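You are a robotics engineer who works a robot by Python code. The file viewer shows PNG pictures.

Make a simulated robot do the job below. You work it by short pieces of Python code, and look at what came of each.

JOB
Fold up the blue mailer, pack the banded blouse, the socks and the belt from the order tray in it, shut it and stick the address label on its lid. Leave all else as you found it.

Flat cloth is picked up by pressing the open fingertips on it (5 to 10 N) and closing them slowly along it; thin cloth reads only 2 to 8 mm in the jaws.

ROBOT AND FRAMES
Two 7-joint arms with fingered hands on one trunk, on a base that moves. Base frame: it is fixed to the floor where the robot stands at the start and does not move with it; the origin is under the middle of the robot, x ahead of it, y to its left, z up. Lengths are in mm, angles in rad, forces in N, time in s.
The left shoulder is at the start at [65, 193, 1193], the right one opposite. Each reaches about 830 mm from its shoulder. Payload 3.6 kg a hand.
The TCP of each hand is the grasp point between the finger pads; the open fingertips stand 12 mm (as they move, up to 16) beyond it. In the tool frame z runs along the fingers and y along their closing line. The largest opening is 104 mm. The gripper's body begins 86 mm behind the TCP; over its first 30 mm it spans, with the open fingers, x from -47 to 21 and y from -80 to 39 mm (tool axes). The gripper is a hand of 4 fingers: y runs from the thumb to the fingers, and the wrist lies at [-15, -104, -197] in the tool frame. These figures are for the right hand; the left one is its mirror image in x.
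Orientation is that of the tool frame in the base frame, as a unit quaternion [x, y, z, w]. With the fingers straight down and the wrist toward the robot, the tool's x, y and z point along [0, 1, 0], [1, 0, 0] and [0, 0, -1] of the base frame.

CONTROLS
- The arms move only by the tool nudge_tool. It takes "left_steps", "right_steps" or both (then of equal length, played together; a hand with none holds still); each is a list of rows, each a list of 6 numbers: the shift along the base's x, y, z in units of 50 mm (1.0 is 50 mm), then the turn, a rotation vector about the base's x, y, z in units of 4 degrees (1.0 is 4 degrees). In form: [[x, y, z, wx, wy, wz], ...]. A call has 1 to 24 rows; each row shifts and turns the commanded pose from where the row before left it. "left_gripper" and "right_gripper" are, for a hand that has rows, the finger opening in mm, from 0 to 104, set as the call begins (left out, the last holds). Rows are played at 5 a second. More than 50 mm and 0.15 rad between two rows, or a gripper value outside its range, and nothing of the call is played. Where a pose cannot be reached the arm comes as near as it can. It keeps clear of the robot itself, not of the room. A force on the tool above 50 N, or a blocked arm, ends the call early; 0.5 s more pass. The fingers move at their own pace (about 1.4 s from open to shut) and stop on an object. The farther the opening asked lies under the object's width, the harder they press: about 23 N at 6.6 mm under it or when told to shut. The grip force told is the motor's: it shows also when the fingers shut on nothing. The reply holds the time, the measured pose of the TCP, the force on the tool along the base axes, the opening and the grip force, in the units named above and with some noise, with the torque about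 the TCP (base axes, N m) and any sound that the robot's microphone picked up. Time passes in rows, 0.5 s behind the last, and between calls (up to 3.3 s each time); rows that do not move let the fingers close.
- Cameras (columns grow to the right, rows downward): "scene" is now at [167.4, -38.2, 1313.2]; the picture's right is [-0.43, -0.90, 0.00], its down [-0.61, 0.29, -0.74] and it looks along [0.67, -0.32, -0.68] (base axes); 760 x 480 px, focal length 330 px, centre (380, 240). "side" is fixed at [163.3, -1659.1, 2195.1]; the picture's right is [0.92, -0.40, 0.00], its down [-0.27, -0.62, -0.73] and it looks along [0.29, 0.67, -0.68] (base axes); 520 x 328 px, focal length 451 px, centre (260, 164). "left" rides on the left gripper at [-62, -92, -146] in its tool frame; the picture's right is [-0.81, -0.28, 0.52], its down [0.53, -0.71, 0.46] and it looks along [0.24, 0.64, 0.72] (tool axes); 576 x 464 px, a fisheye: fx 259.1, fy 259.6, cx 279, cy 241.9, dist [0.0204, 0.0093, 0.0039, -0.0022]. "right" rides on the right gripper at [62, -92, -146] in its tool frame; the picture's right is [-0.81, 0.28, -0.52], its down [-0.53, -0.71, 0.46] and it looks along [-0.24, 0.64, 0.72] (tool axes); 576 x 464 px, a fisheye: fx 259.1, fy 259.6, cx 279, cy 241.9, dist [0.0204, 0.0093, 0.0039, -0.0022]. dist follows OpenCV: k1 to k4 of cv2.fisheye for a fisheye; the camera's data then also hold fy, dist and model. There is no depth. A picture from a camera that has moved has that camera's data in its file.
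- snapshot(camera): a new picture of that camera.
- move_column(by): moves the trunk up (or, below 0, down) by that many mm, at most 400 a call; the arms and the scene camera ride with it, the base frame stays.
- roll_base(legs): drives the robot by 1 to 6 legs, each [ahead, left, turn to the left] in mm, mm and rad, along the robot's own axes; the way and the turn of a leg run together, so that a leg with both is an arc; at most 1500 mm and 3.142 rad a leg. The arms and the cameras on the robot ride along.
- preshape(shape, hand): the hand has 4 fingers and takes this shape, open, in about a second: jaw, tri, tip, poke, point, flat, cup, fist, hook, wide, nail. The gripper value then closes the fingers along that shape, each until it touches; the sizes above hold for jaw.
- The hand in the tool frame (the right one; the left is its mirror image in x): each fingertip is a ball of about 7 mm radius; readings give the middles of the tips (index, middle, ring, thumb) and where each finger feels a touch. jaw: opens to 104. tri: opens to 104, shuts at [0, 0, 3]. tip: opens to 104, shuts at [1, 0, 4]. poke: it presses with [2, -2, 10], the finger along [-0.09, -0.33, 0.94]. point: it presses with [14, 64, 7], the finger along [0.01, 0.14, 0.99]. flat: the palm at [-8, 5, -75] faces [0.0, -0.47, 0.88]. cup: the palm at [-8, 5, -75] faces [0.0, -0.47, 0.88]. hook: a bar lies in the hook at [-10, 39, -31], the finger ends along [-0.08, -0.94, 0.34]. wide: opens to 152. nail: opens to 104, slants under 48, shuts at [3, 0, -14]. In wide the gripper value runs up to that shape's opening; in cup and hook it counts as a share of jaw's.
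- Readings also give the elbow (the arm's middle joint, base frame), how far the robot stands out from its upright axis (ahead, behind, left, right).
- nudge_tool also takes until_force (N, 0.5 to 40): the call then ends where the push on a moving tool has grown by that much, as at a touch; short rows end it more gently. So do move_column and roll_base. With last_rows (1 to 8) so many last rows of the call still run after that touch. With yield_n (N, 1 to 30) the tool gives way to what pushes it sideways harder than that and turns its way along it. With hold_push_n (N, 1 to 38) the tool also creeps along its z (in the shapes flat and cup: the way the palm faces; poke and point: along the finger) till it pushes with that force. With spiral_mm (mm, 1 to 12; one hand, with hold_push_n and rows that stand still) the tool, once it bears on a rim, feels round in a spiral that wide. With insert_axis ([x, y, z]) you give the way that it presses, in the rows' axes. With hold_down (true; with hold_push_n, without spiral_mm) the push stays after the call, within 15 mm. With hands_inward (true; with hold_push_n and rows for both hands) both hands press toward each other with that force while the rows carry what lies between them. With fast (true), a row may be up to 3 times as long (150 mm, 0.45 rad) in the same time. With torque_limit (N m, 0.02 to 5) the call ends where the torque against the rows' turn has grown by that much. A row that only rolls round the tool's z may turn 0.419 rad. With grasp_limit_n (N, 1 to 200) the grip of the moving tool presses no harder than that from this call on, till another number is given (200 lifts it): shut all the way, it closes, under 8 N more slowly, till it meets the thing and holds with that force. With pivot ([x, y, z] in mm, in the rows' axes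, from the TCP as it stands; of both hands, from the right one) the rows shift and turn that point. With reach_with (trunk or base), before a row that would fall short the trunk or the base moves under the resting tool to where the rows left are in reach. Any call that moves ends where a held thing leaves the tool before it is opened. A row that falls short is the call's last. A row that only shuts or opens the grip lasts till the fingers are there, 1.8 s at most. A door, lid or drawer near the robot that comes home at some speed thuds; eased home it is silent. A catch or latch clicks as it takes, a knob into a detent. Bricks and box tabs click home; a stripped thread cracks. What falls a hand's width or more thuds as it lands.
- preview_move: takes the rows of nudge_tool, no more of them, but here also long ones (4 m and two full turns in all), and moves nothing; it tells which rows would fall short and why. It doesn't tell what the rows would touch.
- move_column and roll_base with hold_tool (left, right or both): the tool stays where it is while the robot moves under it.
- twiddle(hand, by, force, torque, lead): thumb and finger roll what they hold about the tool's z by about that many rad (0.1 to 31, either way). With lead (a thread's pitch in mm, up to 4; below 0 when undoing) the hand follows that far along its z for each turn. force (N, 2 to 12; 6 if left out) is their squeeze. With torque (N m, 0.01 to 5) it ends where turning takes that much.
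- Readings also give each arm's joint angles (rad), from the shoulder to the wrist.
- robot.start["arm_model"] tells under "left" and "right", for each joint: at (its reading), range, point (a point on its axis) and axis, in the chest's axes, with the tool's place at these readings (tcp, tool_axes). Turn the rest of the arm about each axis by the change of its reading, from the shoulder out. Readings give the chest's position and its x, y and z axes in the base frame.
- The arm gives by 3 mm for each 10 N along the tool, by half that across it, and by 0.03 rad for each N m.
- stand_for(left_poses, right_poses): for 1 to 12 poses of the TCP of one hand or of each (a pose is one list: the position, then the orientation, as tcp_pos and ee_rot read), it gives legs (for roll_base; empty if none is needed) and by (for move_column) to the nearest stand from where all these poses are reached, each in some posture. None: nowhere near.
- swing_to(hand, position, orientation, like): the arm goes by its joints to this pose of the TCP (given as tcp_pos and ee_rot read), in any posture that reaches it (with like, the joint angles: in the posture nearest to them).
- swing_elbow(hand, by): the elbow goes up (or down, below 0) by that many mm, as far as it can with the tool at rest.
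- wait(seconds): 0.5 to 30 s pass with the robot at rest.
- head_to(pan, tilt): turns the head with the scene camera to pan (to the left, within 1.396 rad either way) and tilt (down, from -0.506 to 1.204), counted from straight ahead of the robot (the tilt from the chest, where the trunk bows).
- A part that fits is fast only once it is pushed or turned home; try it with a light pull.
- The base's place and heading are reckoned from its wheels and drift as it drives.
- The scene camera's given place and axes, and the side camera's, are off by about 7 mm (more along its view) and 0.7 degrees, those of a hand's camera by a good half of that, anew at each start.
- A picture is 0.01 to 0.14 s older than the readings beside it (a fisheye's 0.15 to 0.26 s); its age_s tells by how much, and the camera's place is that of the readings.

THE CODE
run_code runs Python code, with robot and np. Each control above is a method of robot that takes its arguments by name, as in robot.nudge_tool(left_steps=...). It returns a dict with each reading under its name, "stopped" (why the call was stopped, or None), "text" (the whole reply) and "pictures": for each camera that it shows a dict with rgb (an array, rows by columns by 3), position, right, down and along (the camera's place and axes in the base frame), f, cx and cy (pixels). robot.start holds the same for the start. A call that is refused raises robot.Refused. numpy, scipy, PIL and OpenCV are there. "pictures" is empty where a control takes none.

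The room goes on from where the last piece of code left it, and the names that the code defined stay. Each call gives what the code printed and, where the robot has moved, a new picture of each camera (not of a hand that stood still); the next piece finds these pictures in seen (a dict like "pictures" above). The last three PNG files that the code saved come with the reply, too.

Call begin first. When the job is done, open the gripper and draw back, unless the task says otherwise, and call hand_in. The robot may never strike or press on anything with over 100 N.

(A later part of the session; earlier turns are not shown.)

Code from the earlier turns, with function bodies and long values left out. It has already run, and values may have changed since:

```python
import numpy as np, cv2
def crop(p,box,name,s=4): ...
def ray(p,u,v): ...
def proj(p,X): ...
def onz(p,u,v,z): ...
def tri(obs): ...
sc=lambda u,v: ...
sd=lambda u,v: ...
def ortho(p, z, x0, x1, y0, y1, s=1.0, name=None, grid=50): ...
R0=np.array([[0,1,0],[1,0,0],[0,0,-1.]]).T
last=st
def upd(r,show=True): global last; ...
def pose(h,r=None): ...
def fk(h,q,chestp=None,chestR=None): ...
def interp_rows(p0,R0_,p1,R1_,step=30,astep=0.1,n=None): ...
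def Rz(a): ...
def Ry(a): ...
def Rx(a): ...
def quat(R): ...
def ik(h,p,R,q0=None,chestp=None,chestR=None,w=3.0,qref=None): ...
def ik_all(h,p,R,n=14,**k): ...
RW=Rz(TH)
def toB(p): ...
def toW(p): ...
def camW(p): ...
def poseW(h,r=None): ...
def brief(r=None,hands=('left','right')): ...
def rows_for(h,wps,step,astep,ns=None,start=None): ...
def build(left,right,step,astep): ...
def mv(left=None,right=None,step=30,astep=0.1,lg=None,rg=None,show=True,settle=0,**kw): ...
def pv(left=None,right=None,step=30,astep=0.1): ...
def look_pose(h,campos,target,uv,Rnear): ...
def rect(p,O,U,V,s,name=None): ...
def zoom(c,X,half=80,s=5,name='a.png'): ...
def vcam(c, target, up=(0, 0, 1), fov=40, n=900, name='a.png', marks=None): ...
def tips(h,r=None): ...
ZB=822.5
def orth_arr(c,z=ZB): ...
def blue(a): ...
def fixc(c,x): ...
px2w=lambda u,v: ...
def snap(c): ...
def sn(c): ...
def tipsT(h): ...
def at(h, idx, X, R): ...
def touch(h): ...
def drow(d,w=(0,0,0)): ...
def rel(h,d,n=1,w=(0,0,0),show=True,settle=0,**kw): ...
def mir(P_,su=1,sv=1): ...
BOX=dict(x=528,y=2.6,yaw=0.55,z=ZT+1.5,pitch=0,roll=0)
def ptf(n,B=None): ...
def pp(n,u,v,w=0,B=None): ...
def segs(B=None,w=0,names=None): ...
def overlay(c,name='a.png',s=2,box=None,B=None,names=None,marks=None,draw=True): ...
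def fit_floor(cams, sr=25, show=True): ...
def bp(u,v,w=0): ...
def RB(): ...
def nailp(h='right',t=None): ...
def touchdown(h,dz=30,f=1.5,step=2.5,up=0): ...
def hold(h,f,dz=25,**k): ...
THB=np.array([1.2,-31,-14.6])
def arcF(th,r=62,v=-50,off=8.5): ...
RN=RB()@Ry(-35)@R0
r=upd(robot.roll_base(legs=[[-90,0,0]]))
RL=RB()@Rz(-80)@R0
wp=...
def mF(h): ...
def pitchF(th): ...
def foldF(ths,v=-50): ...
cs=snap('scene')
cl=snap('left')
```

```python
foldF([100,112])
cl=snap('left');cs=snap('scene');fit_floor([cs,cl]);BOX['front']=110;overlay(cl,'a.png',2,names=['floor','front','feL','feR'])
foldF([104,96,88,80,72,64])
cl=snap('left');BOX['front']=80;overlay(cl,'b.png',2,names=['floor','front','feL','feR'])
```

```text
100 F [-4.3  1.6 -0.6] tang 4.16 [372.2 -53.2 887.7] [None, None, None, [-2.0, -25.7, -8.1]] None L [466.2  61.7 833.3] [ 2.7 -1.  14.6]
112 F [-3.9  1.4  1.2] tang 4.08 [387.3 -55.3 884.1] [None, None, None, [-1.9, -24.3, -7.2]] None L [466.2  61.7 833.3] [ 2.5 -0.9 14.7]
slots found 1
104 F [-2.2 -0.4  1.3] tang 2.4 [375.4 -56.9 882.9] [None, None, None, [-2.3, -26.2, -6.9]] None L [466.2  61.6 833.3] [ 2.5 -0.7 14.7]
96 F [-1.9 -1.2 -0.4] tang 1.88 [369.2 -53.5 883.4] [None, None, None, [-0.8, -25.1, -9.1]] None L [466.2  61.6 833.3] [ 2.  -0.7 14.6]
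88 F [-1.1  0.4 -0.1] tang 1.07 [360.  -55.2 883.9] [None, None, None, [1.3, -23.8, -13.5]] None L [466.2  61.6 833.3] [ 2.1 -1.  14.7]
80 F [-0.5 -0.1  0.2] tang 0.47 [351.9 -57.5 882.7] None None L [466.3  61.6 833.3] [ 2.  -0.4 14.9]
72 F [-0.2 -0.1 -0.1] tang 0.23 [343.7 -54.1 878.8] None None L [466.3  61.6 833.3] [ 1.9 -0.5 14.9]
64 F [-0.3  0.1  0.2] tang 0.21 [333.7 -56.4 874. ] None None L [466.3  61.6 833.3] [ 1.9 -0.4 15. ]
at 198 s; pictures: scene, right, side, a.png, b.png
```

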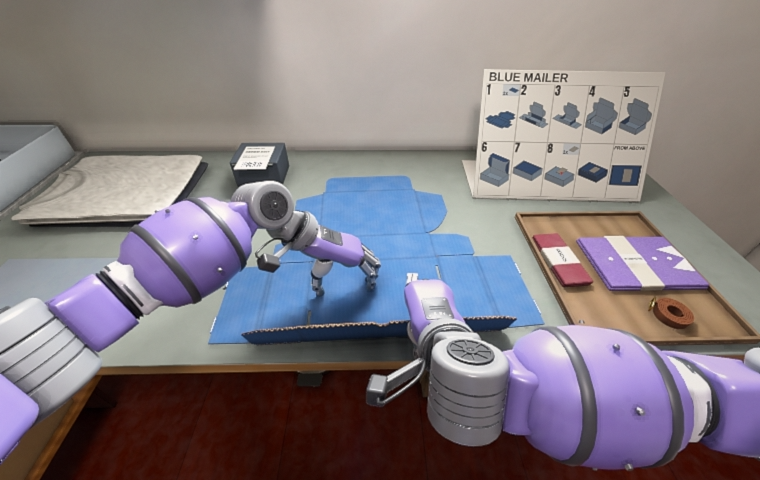

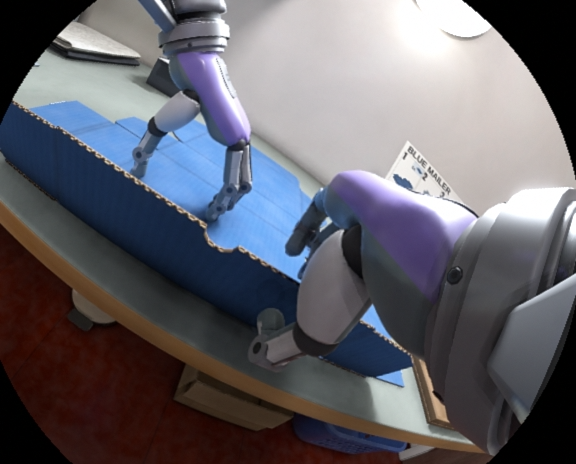

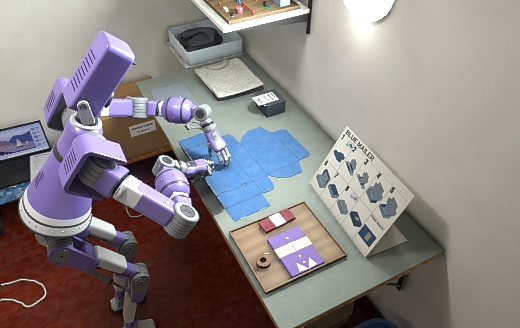

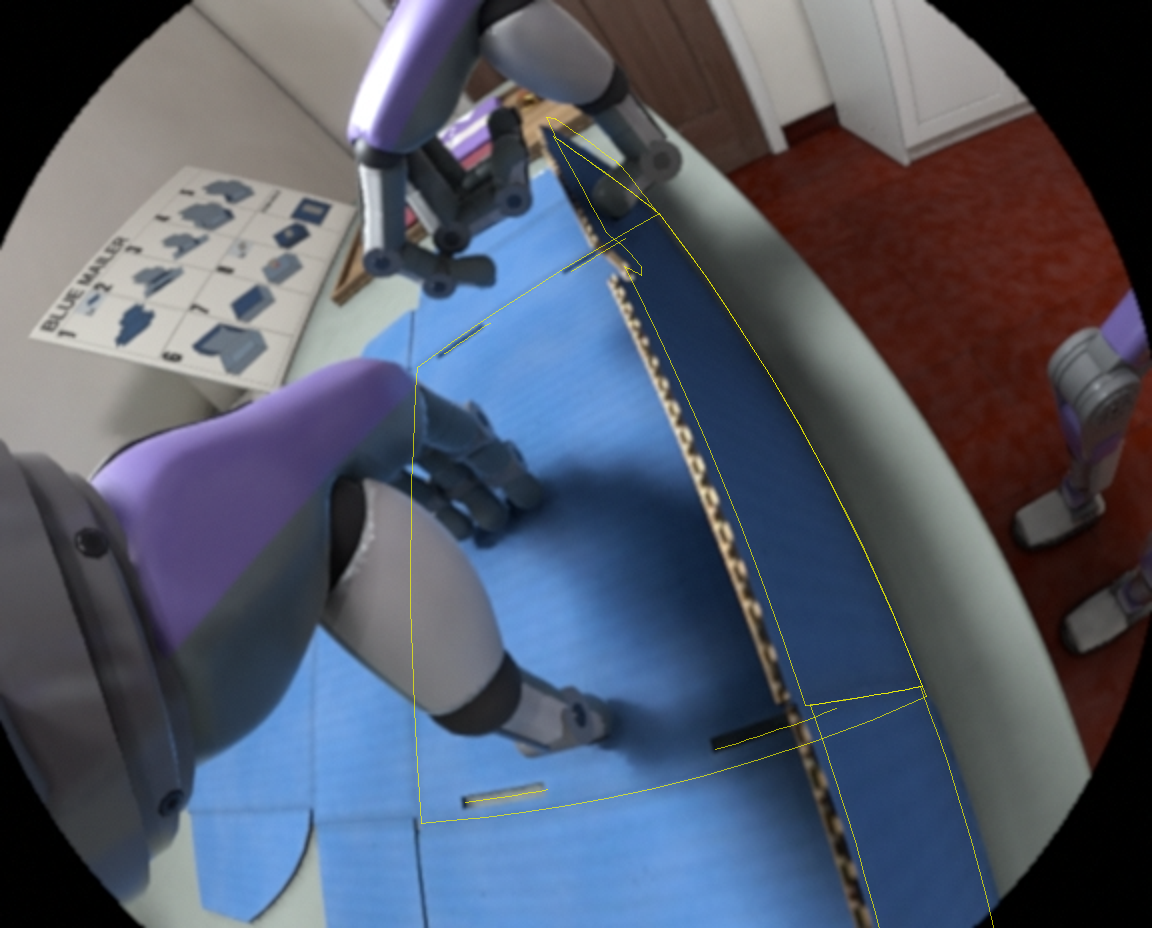

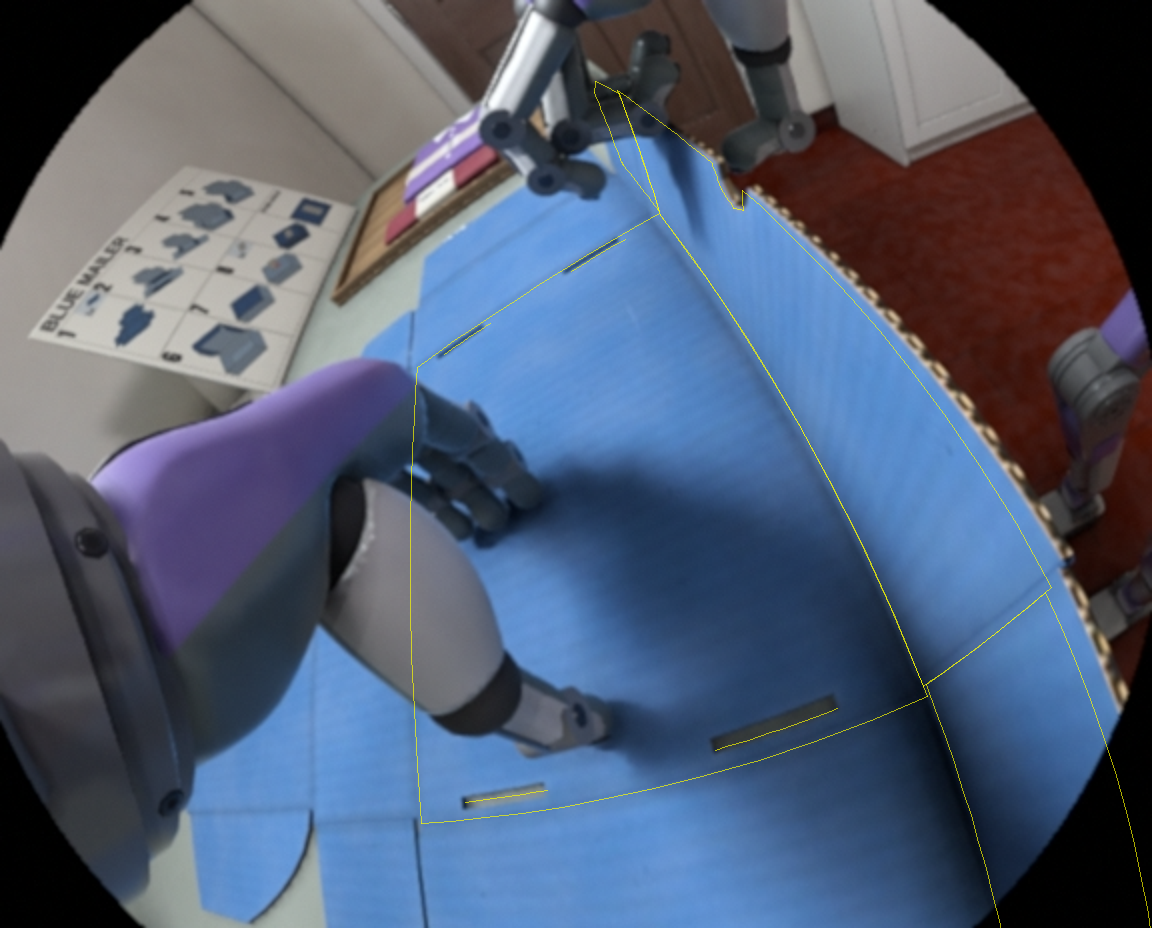

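```python
def arcpath(h,idx,fn,Rfn,a,b,d=8):
    n=max(1,int(np.ceil(abs(b-a)/d)));return [at(h,idx,fn(t),Rfn(t)) for t in np.linspace(a,b,n+1)[1:]]
RF=lambda th:RB()@Ry(-pitchF(th))@R0
mv(right=arcpath('right',THB,arcF,RF,64,112),step=10,show=False)
foldF([120,128])
cl=snap('left');BOX['front']=128;overlay(cl,'a.png',2,names=['floor','front','feL','feR'])
mv(right=arcpath('right',THB,arcF,RF,128,75),step=10,show=False)
cl1=snap('left');upd(robot.wait(seconds=15),False);cl2=snap('left')
BOX['front']=90;overlay(cl1,'b.png',2,names=['floor','front','feL','feR']);overlay(cl2,'c.png',2,names=['floor','front','feL','feR'])
```

```text
120 F [-4.6 -0.2  0.3] tang 4.18 [394.1 -53.5 877.6] [None, None, None, [-3.2, -25.2, -6.6]] None L [466.2  61.8 833.3] [ 2.  -1.5 14.2]
128 F [-4.6 -0.3  1. ] tang 4.28 [401.  -54.5 875.9] [None, None, None, [-1.7, -24.6, -6.0]] None L [466.2  61.8 833.3] [ 2.2 -1.1 14.6]
at 219 s; pictures: scene, right, side, a.png, b.png, c.png
```

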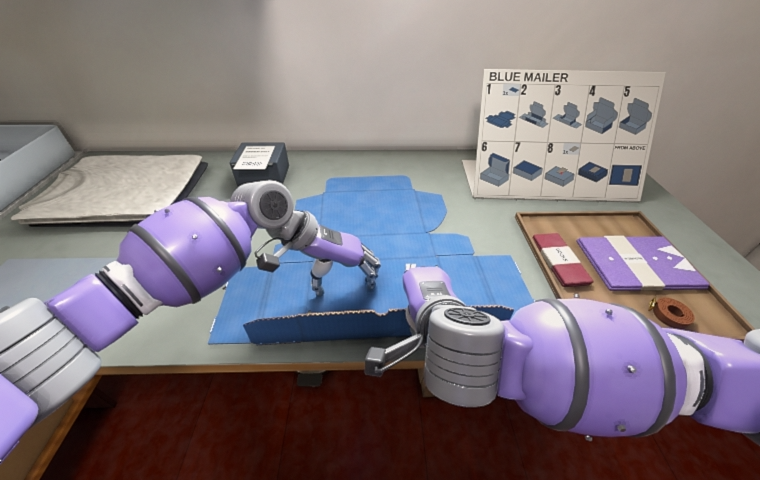

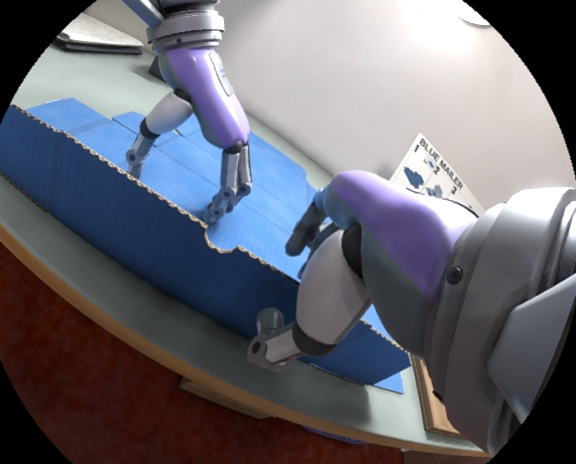

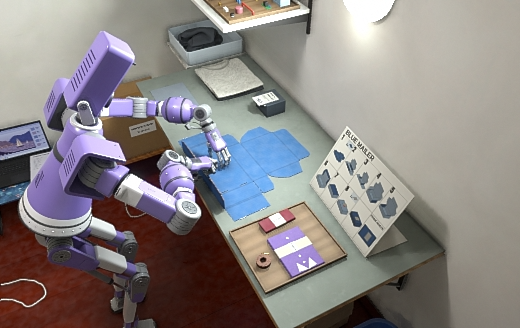

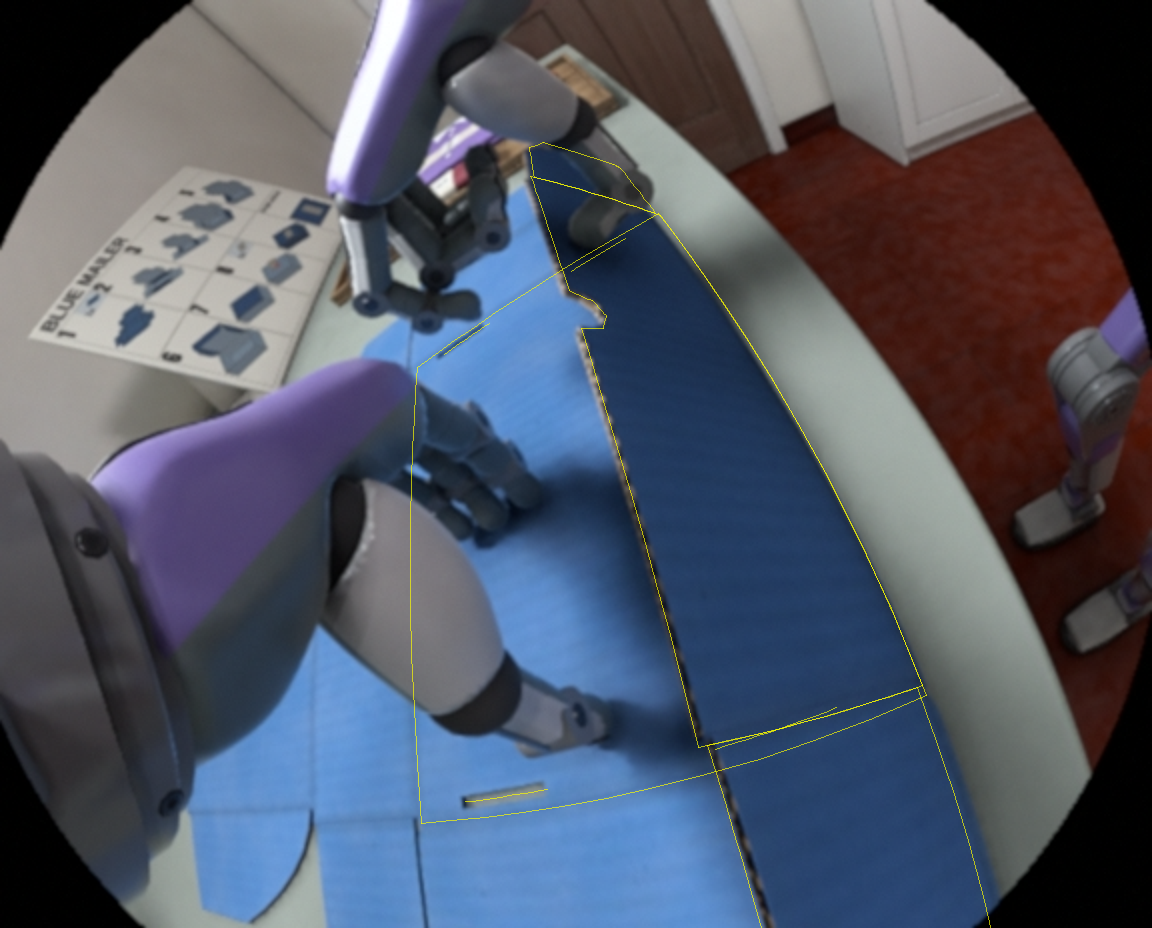

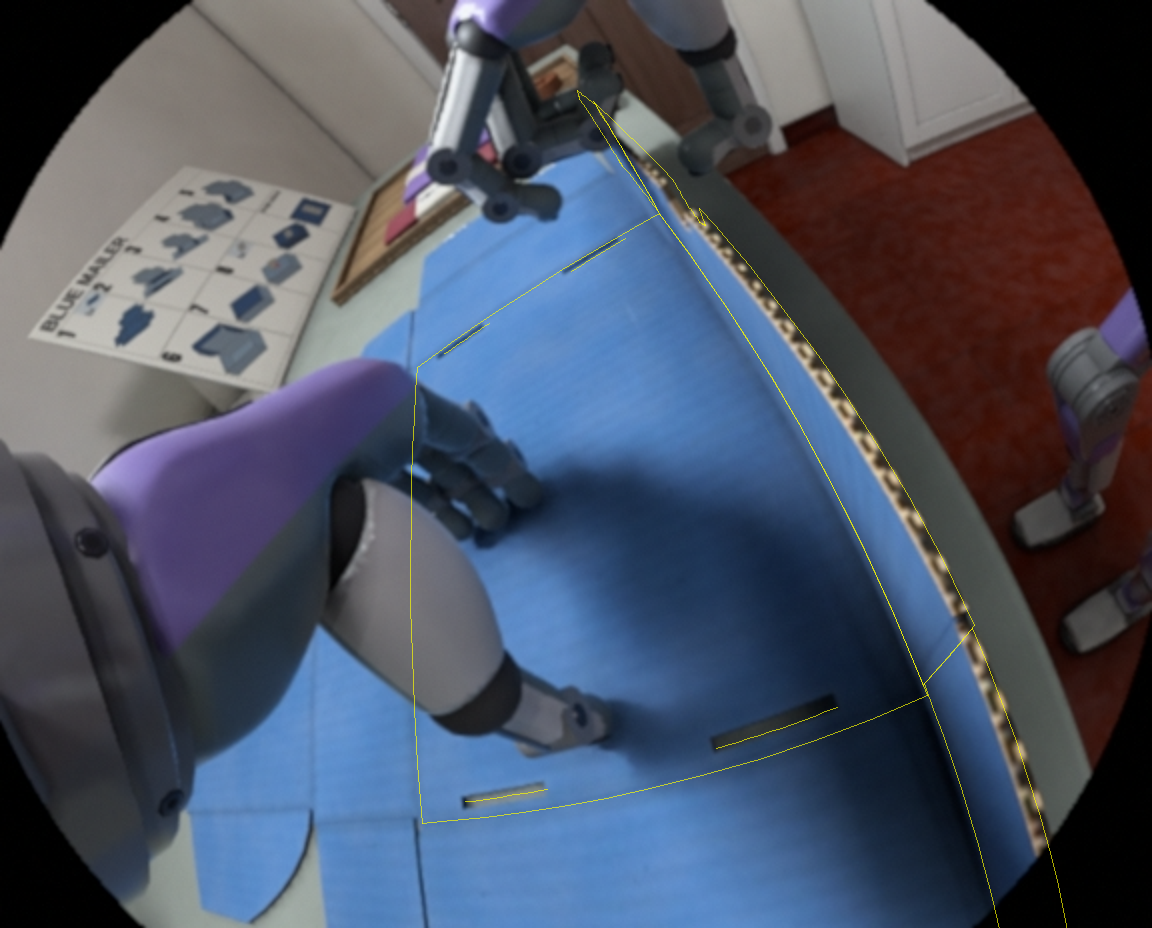

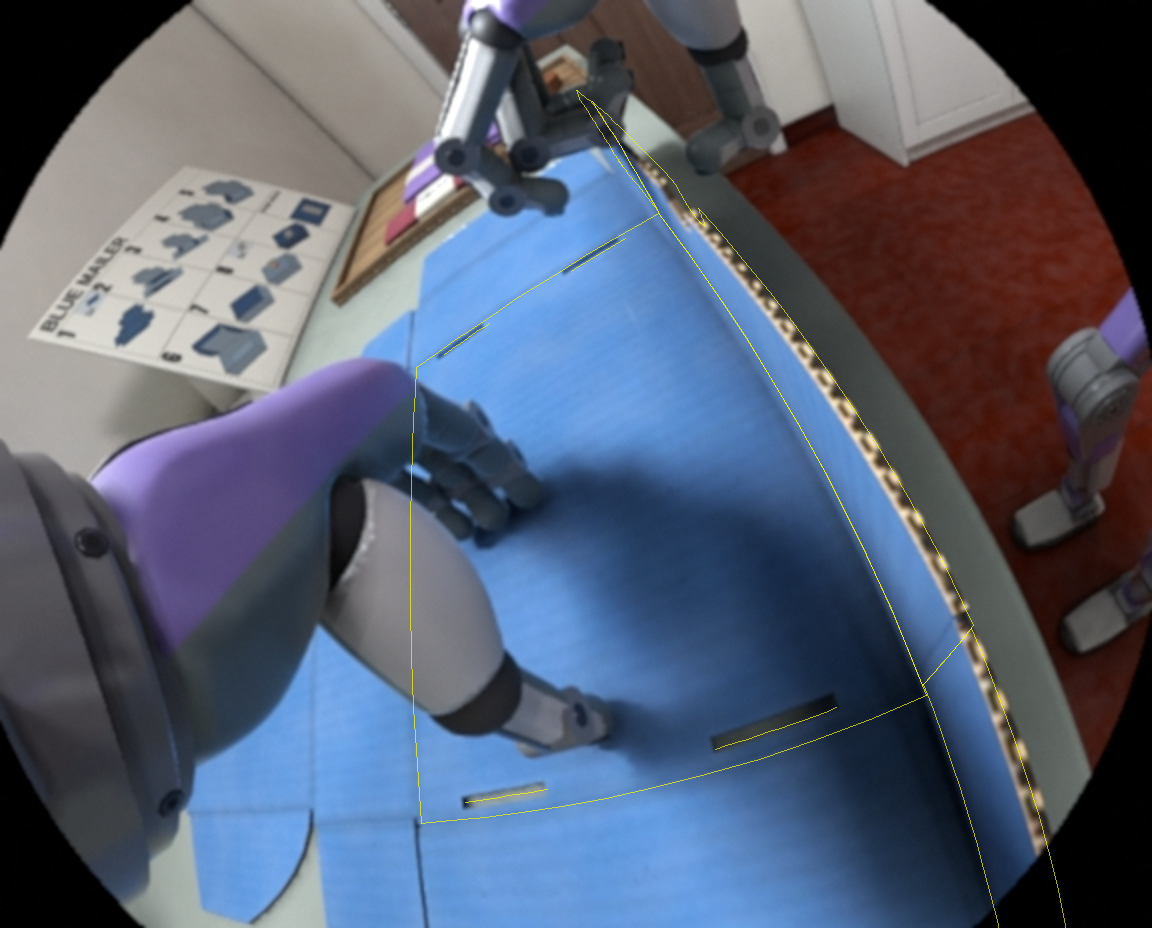

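```python
BOX['front']=91
fit_floor([snap('scene'),snap('left'),snap('right')])
mv(right=[(poseW('right')[0]+[-15,0,45],R0),([370,-190,935],R0)],show=False)
upd(robot.preshape(shape='poke',hand='right'),False)
def W_(**k): B=dict(BOX);B.update(k);return B
POKE={'right':np.array([3,0,3.5]),'left':np.array([-2.5,0,3.2])}
def earpt(n,psi,hgt=52,r=58,off=8.5):
    s=1 if n[-1]=='L' else -1;f=-1 if n[0]=='f' else 1
    return pp(n,f*(89+hgt),s*(128+r),-off,W_(**{n:psi}))
RE=lambda psi:RB()@Rz(0.75*max(psi,0))@Ry(-12)@R0
mv(right=[at('right',POKE['right'],earpt('feR',-15)+[0,0,45],RE(0)),at('right',POKE['right'],earpt('feR',-15),RE(0))],step=15,settle=1)
for a,b in((-15,20),(20,50),(50,90),(90,112),(112,129)):
    mv(right=arcpath('right',POKE['right'],lambda t:earpt('feR',t),RE,a,b),step=10,settle=3,show=False);print(b,mF('right'),touch('right'),last['stopped'],'out of' in last['text'])
BOX['feR']=128;cl=snap('left');cr=snap('right');overlay(cl,'a.png',2,names=['floor','front','feL','feR']);overlay(cr,'b.png',2,names=['floor','front','feL','feR'])
```

```text
floor [459.   -1.3   3.2] n 2 res 1.0
t=223.9 stop=None
 r pW=[ 358.3 -193.2  877.2] F=[0.1 0.6 0.2] T=[-0.01, 0.03, -0.02] w=0.0 gf=0.0
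  * left_still pressing with: 14
  * left_touch: [[-9.5, 51.2, 10.5], [7.9, 47.2, 10.7], -, [-4.2, -52.0, 9.8]]
20 [-2.4 -1.2 -0.3] [[4.5, 8.3, 4.5], None, None, None] None False
50 [-6.6 -5.6  1.7] [[-2.2, 1.7, 1.9], None, None, None] None False
90 [-5.9 -7.9  3.8] [[-0.7, -2.9, -0.3], None, None, None] None False
112 [-6.9 -8.4  4.7] [[-0.7, -11.8, 4.8], None, None, None] None False
129 [-1.4 -0.4  0.5] [[-2.4, 5.8, 10.2], None, None, None] None False
at 234 s; pictures: scene, right, left, side, a.png, b.png
```

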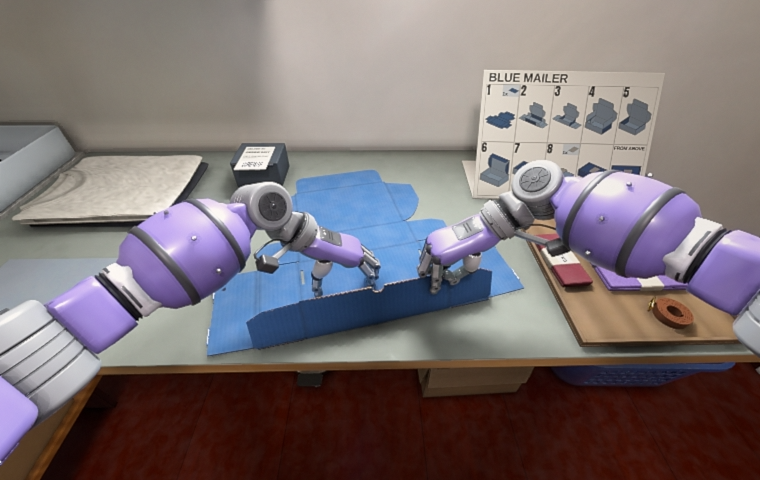

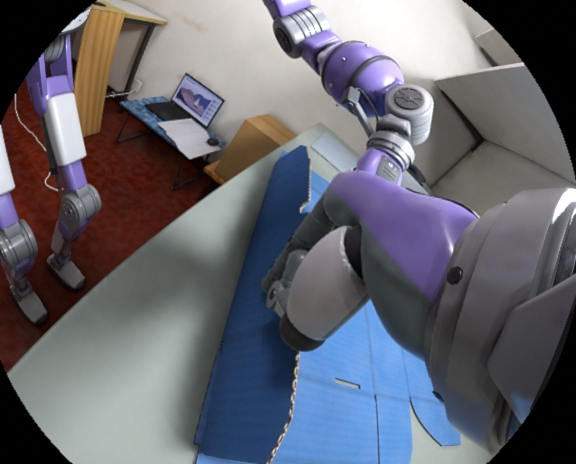

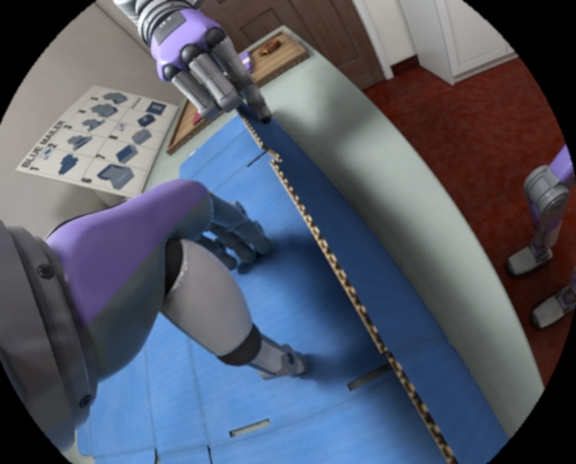

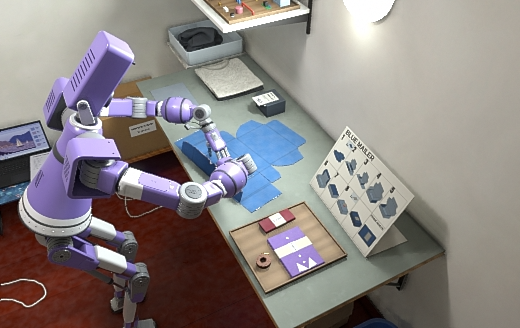

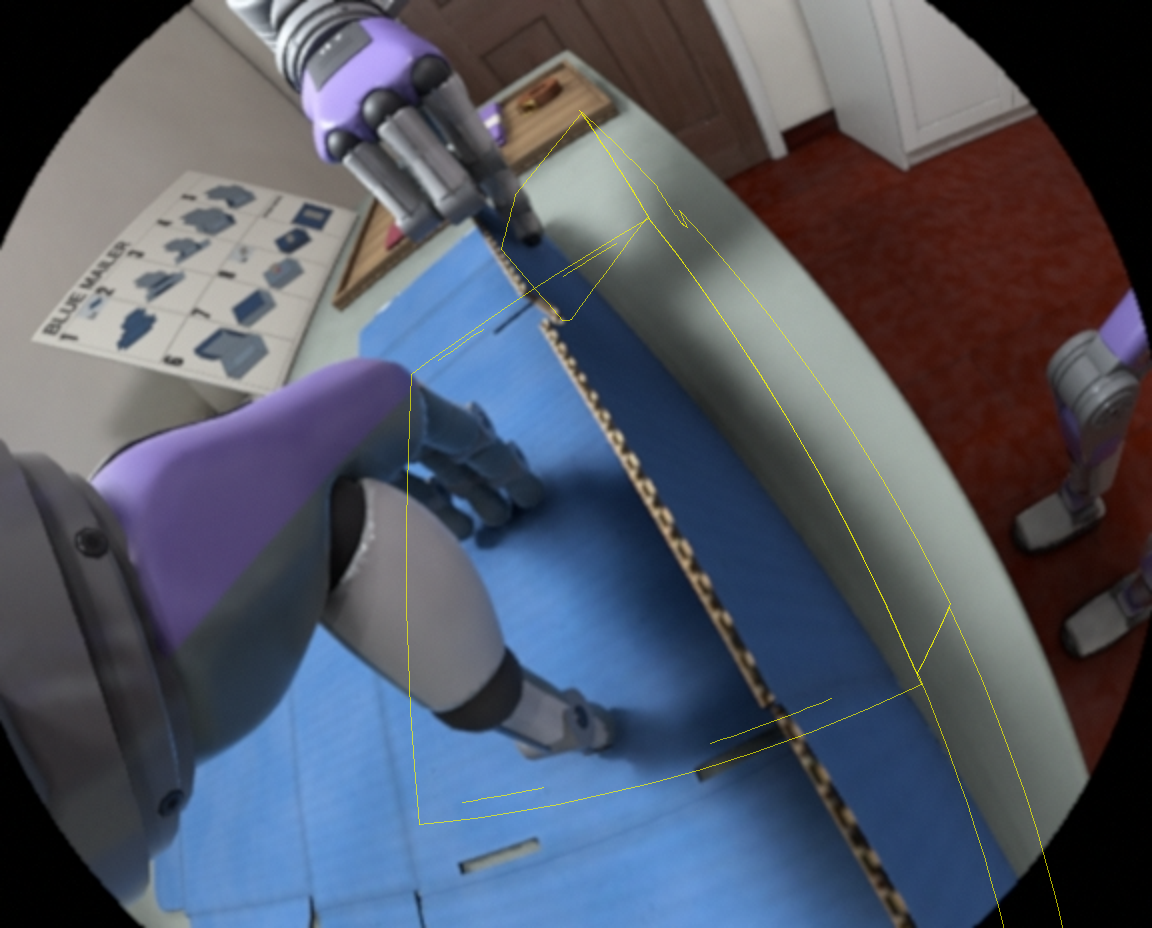

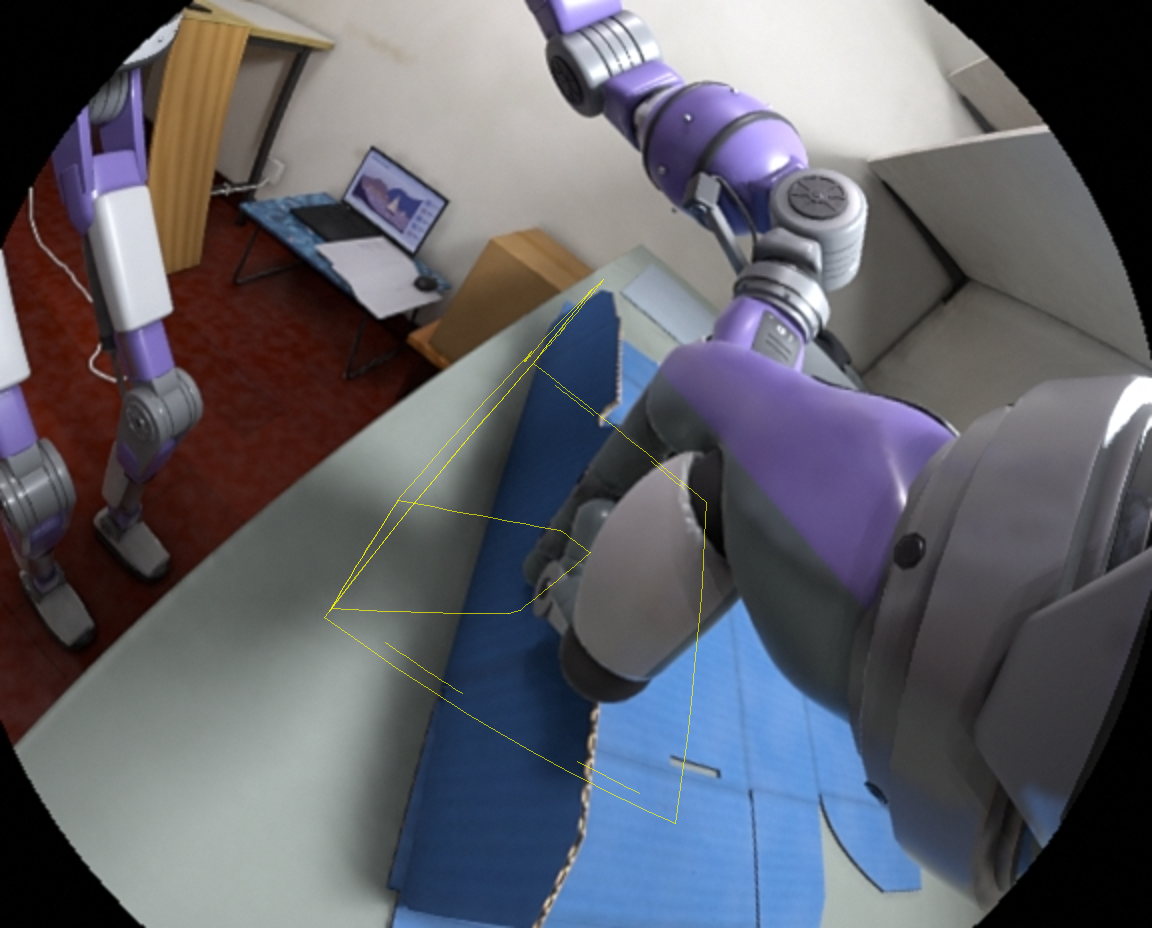

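```python
rel('right',[-35,0,10],3,show=False)
mv(right=(poseW('right')[0]+[0,-30,60],Rz(50)@R0),show=False)
BOX.update(feR=0,x=480,y=0,yaw=14)
cs=snap('scene');cl=snap('left');cr=snap('right')
ortho(cs,ZB,300,950,-330,330,1.6,'a.png')
```

```text
at 238 s; pictures: scene, right, side, a.png
```

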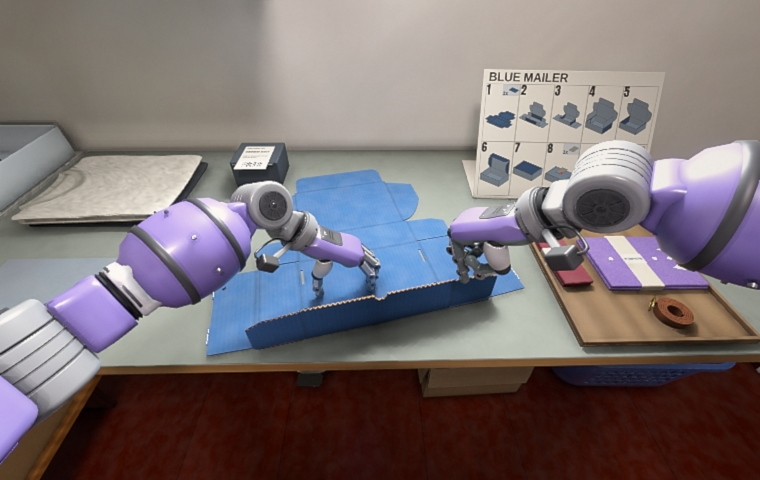

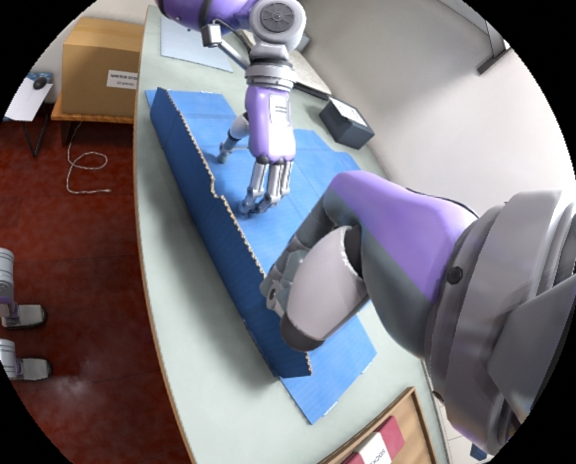

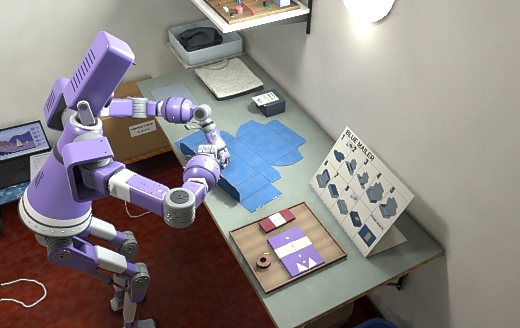

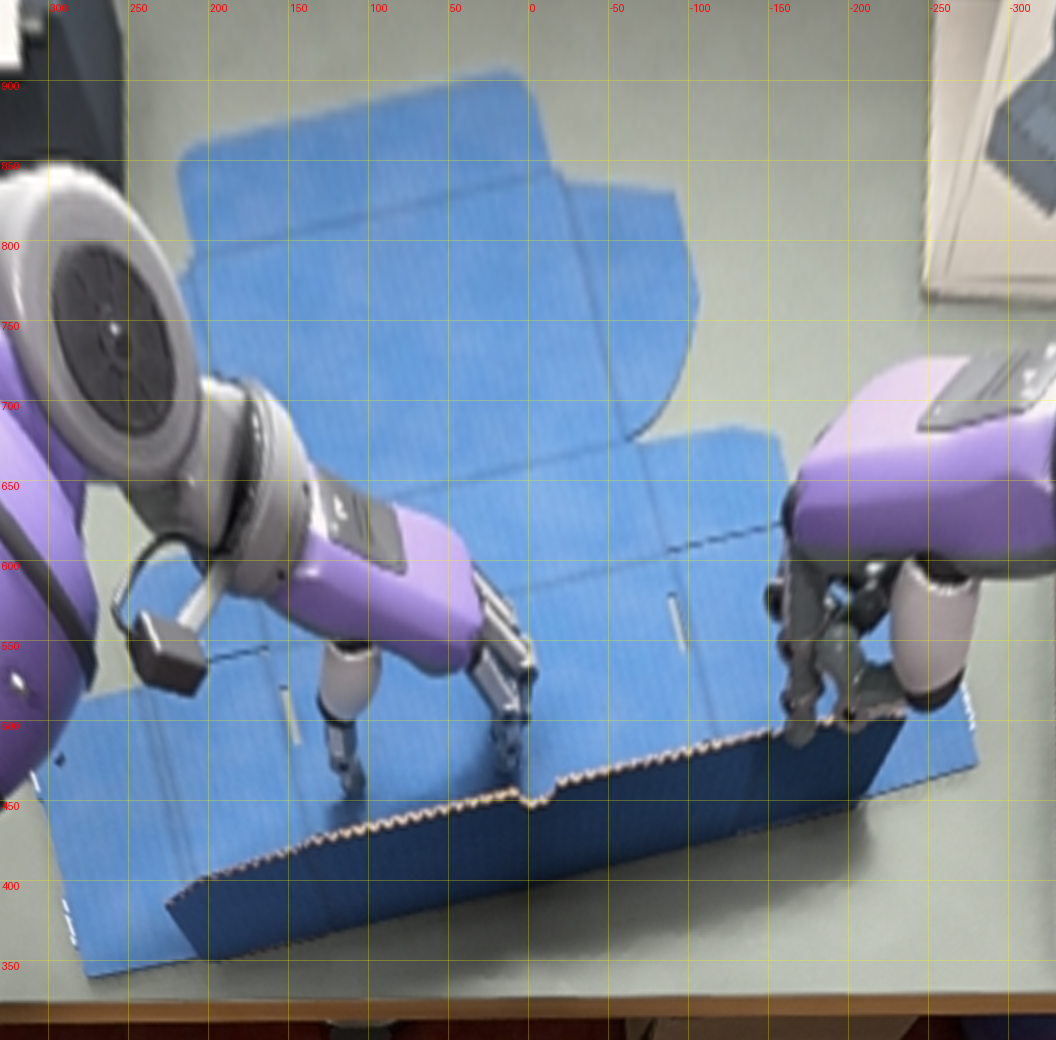

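```python
BOX.update(x=486,y=17,yaw=13.5)
fit_floor([cs,cl,cr],sr=15)
tgt=bp(-89,-170,5)
p,R=look_pose('right',tgt+[-130,-40,60],tgt,(170,250),Ry(-35)@R0)
print(p,np.round(R,2).tolist());pv(right=(p,R))
overlay(cl,'a.png',2,names=['floor','front','feL','feR','sideR','sideL'])
```

```text
floor [486.5  15.8  13.8] n 4 res 1.7
[ 480.1 -240.2  822.9] [[-0.16, 0.78, 0.6], [0.98, 0.07, 0.16], [0.08, 0.62, -0.78]]
every row is in reach
at 238 s; pictures: scene, side, a.png
```

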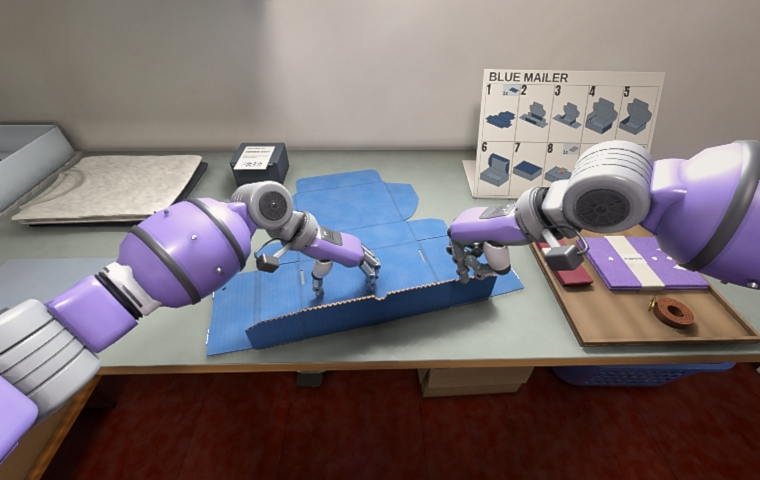

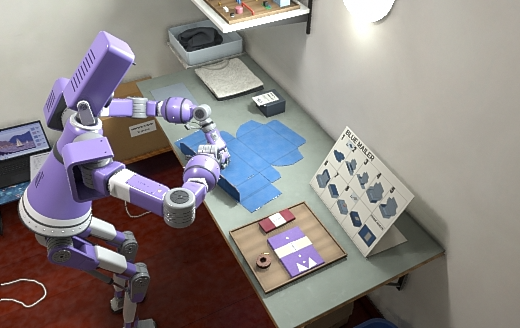

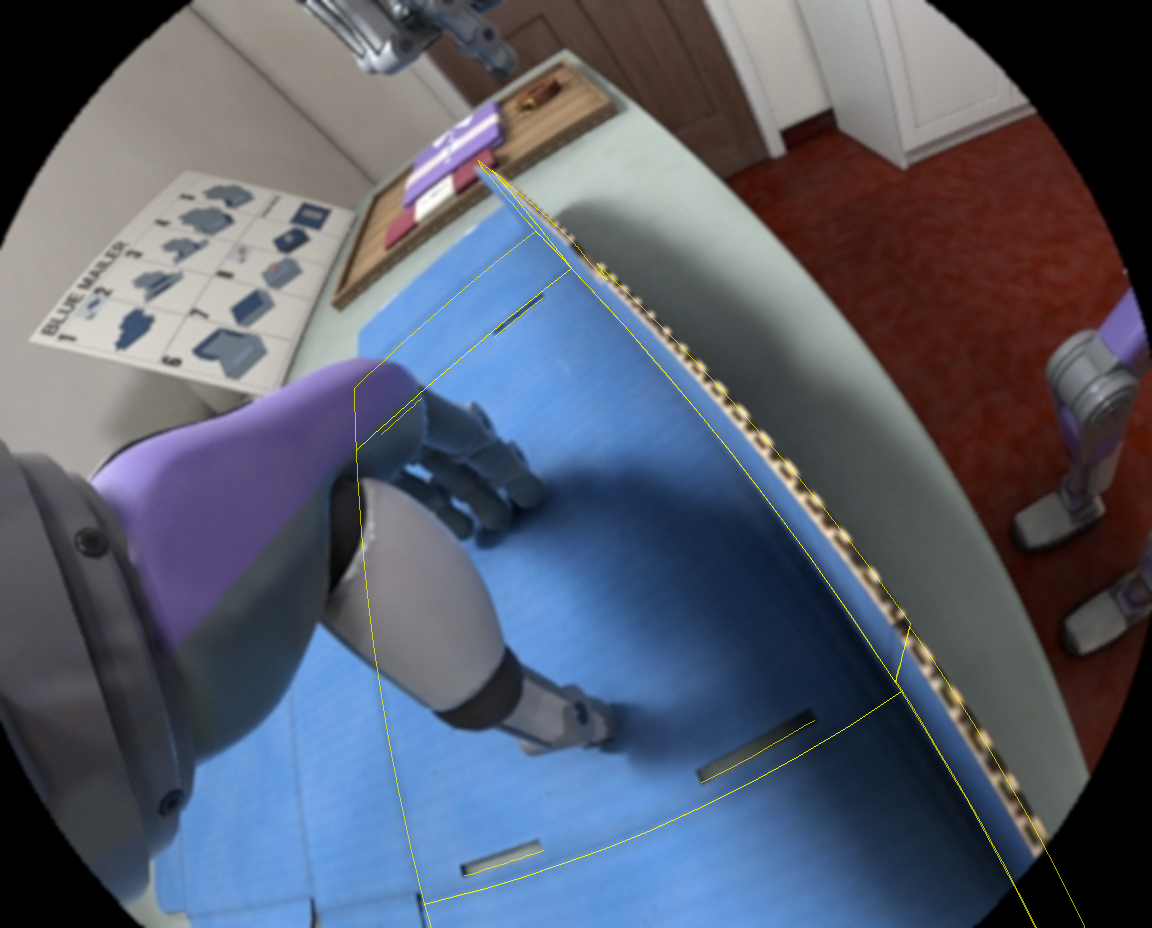

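```python
p,R=look_pose('right',tgt+[-240,-10,60],tgt,(190,230),Ry(-40)@R0)
print(p,np.round(R,2).tolist())
wp=[([370,-230,900],Ry(-15)@R0),(p,R)]
pv(right=wp)
if p[2]>845 and p[0]<400:
    mv(right=wp,settle=2)
    cr=snap('right');vcam(cr,tgt,fov=35,name='a.png')
```

```text
[ 365.4 -246.6  841. ] [[0.03, 0.73, 0.68], [1.0, -0.02, -0.02], [-0.0, 0.68, -0.73]]
every row is in reach
at 238 s; pictures: scene, side
```

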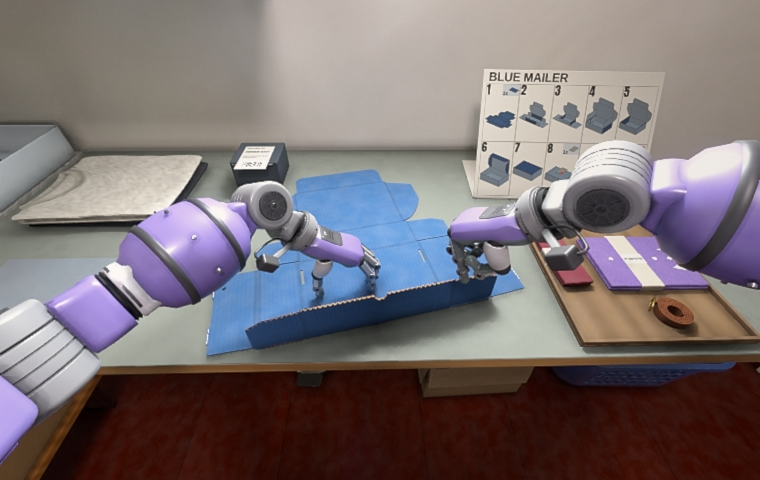

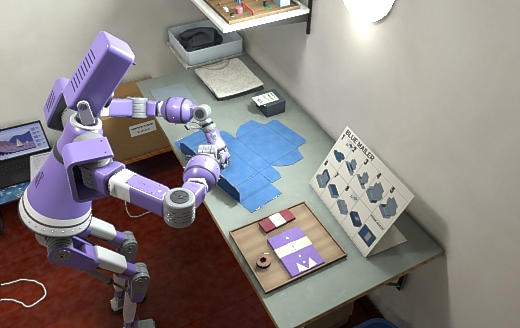

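```python
mv(right=[([385,-230,900],Ry(-15)@R0),(p+[0,0,12],R)],settle=2)
cr=snap('right');vcam(cr,tgt,fov=35,name='a.png');
```

```text
t=241.3 stop=None
 r pW=[ 365.1 -247.8  853.1] F=[-0.3  0.4  0.1] T=[-0.02, 0.03, 0.03] w=0.0 gf=0.1
  * left_mean force: [0.42, -1.78, 12.9]
  * left_still pressing with: 14
  * left_touch: [-, [7.3, 47.7, 12.6], -, [-3.6, -53.0, 10.3]]
  * right_mean force: [-0.12, 0.08, -0.13]
at 241 s; pictures: scene, right, side, a.png
```

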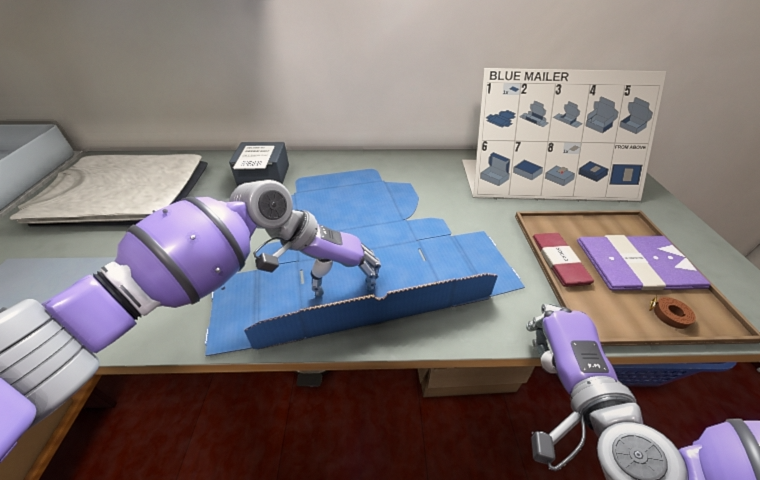

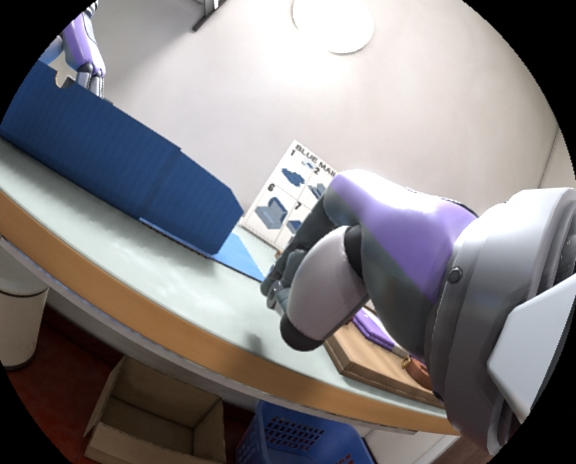

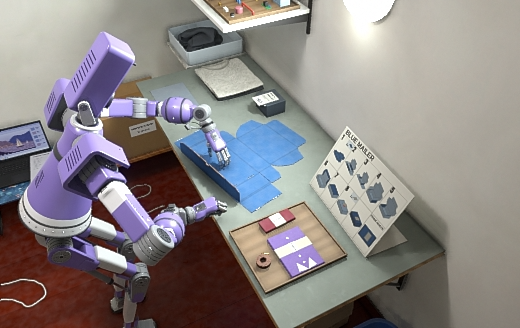

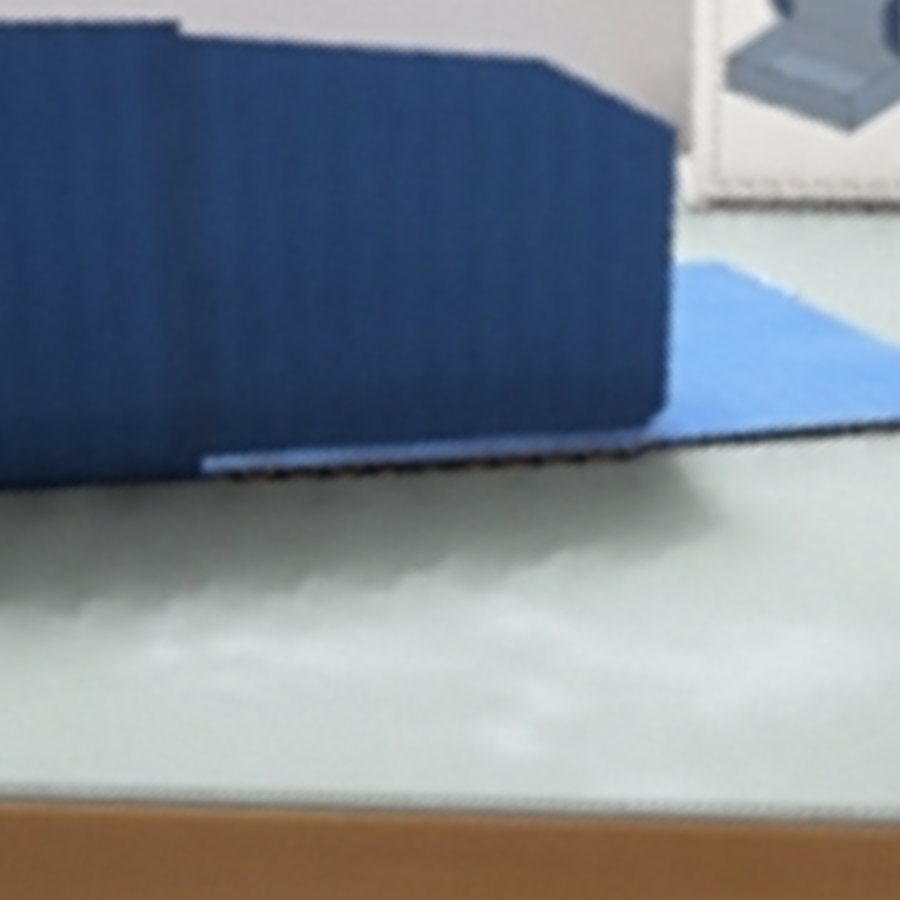

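```python
mv(right=([360,-230,900],Ry(-20)@R0),show=False)
upd(robot.preshape(shape='point',hand='right'),False);rel('right',[0,0,0],4,show=False);print(tipsT('right'))
PT={'right':tipsT('right')[0].copy()}
RE=lambda psi:RB()@Rz(0.72*max(psi,0))@Ry(-20)@R0
ef=lambda t:earpt('feR',t,hgt=18,r=62)
wp=[at('right',PT['right'],ef(-20)+[0,0,30],RE(0)),at('right',PT['right'],ef(-15),RE(0))];pv(right=wp)
mv(right=wp,step=15,settle=1);print(tips('right'))
for a,b in((-15,5),(5,20),(20,40)):
    mv(right=arcpath('right',PT['right'],ef,RE,a,b,5),step=10,settle=3,show=False,until_force=3.5);print(b,mF('right'),touch('right'),last['stopped'],'out of' in last['text'])
    if last['stopped']: break
BOX['feR']=b;cl=snap('left');overlay(cl,'a.png',2,names=['floor','front','feL','feR'])
```

```text
[[ 14.3  63.2   0.1]
 [-10.2  -6.8 -56.9]
 [-25.   -9.4 -62.5]
 [ 17.8  31.5 -27.2]]
every row is in reach
t=246.9 stop=None
 r pW=[ 367.  -220.1  818.3] F=[ 0.6  0.3 -0.5] T=[0.03, 0.0, -0.02] w=0.0 gf=0.2
  * left_still pressing with: 14
  * left_touch: [-, [8.3, 49.6, 11.0], -, [-2.9, -53.1, 10.1]]
[[ 421.3 -192.3  840.2]
 [ 344.  -236.3  869.3]
 [ 343.3 -251.7  873.6]
 [ 382.4 -198.2  854.8]]
5 [-0.2 -0.2  0. ] None None False
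20 [-0.4 -0.5 -0.2] [[10.2, 67.8, 5.5], None, None, None] None False
40 [-0.9 -0.9  0.1] [[19.1, 69.1, 4.8], None, None, None] None False
at 253 s; pictures: scene, right, side, a.png
```

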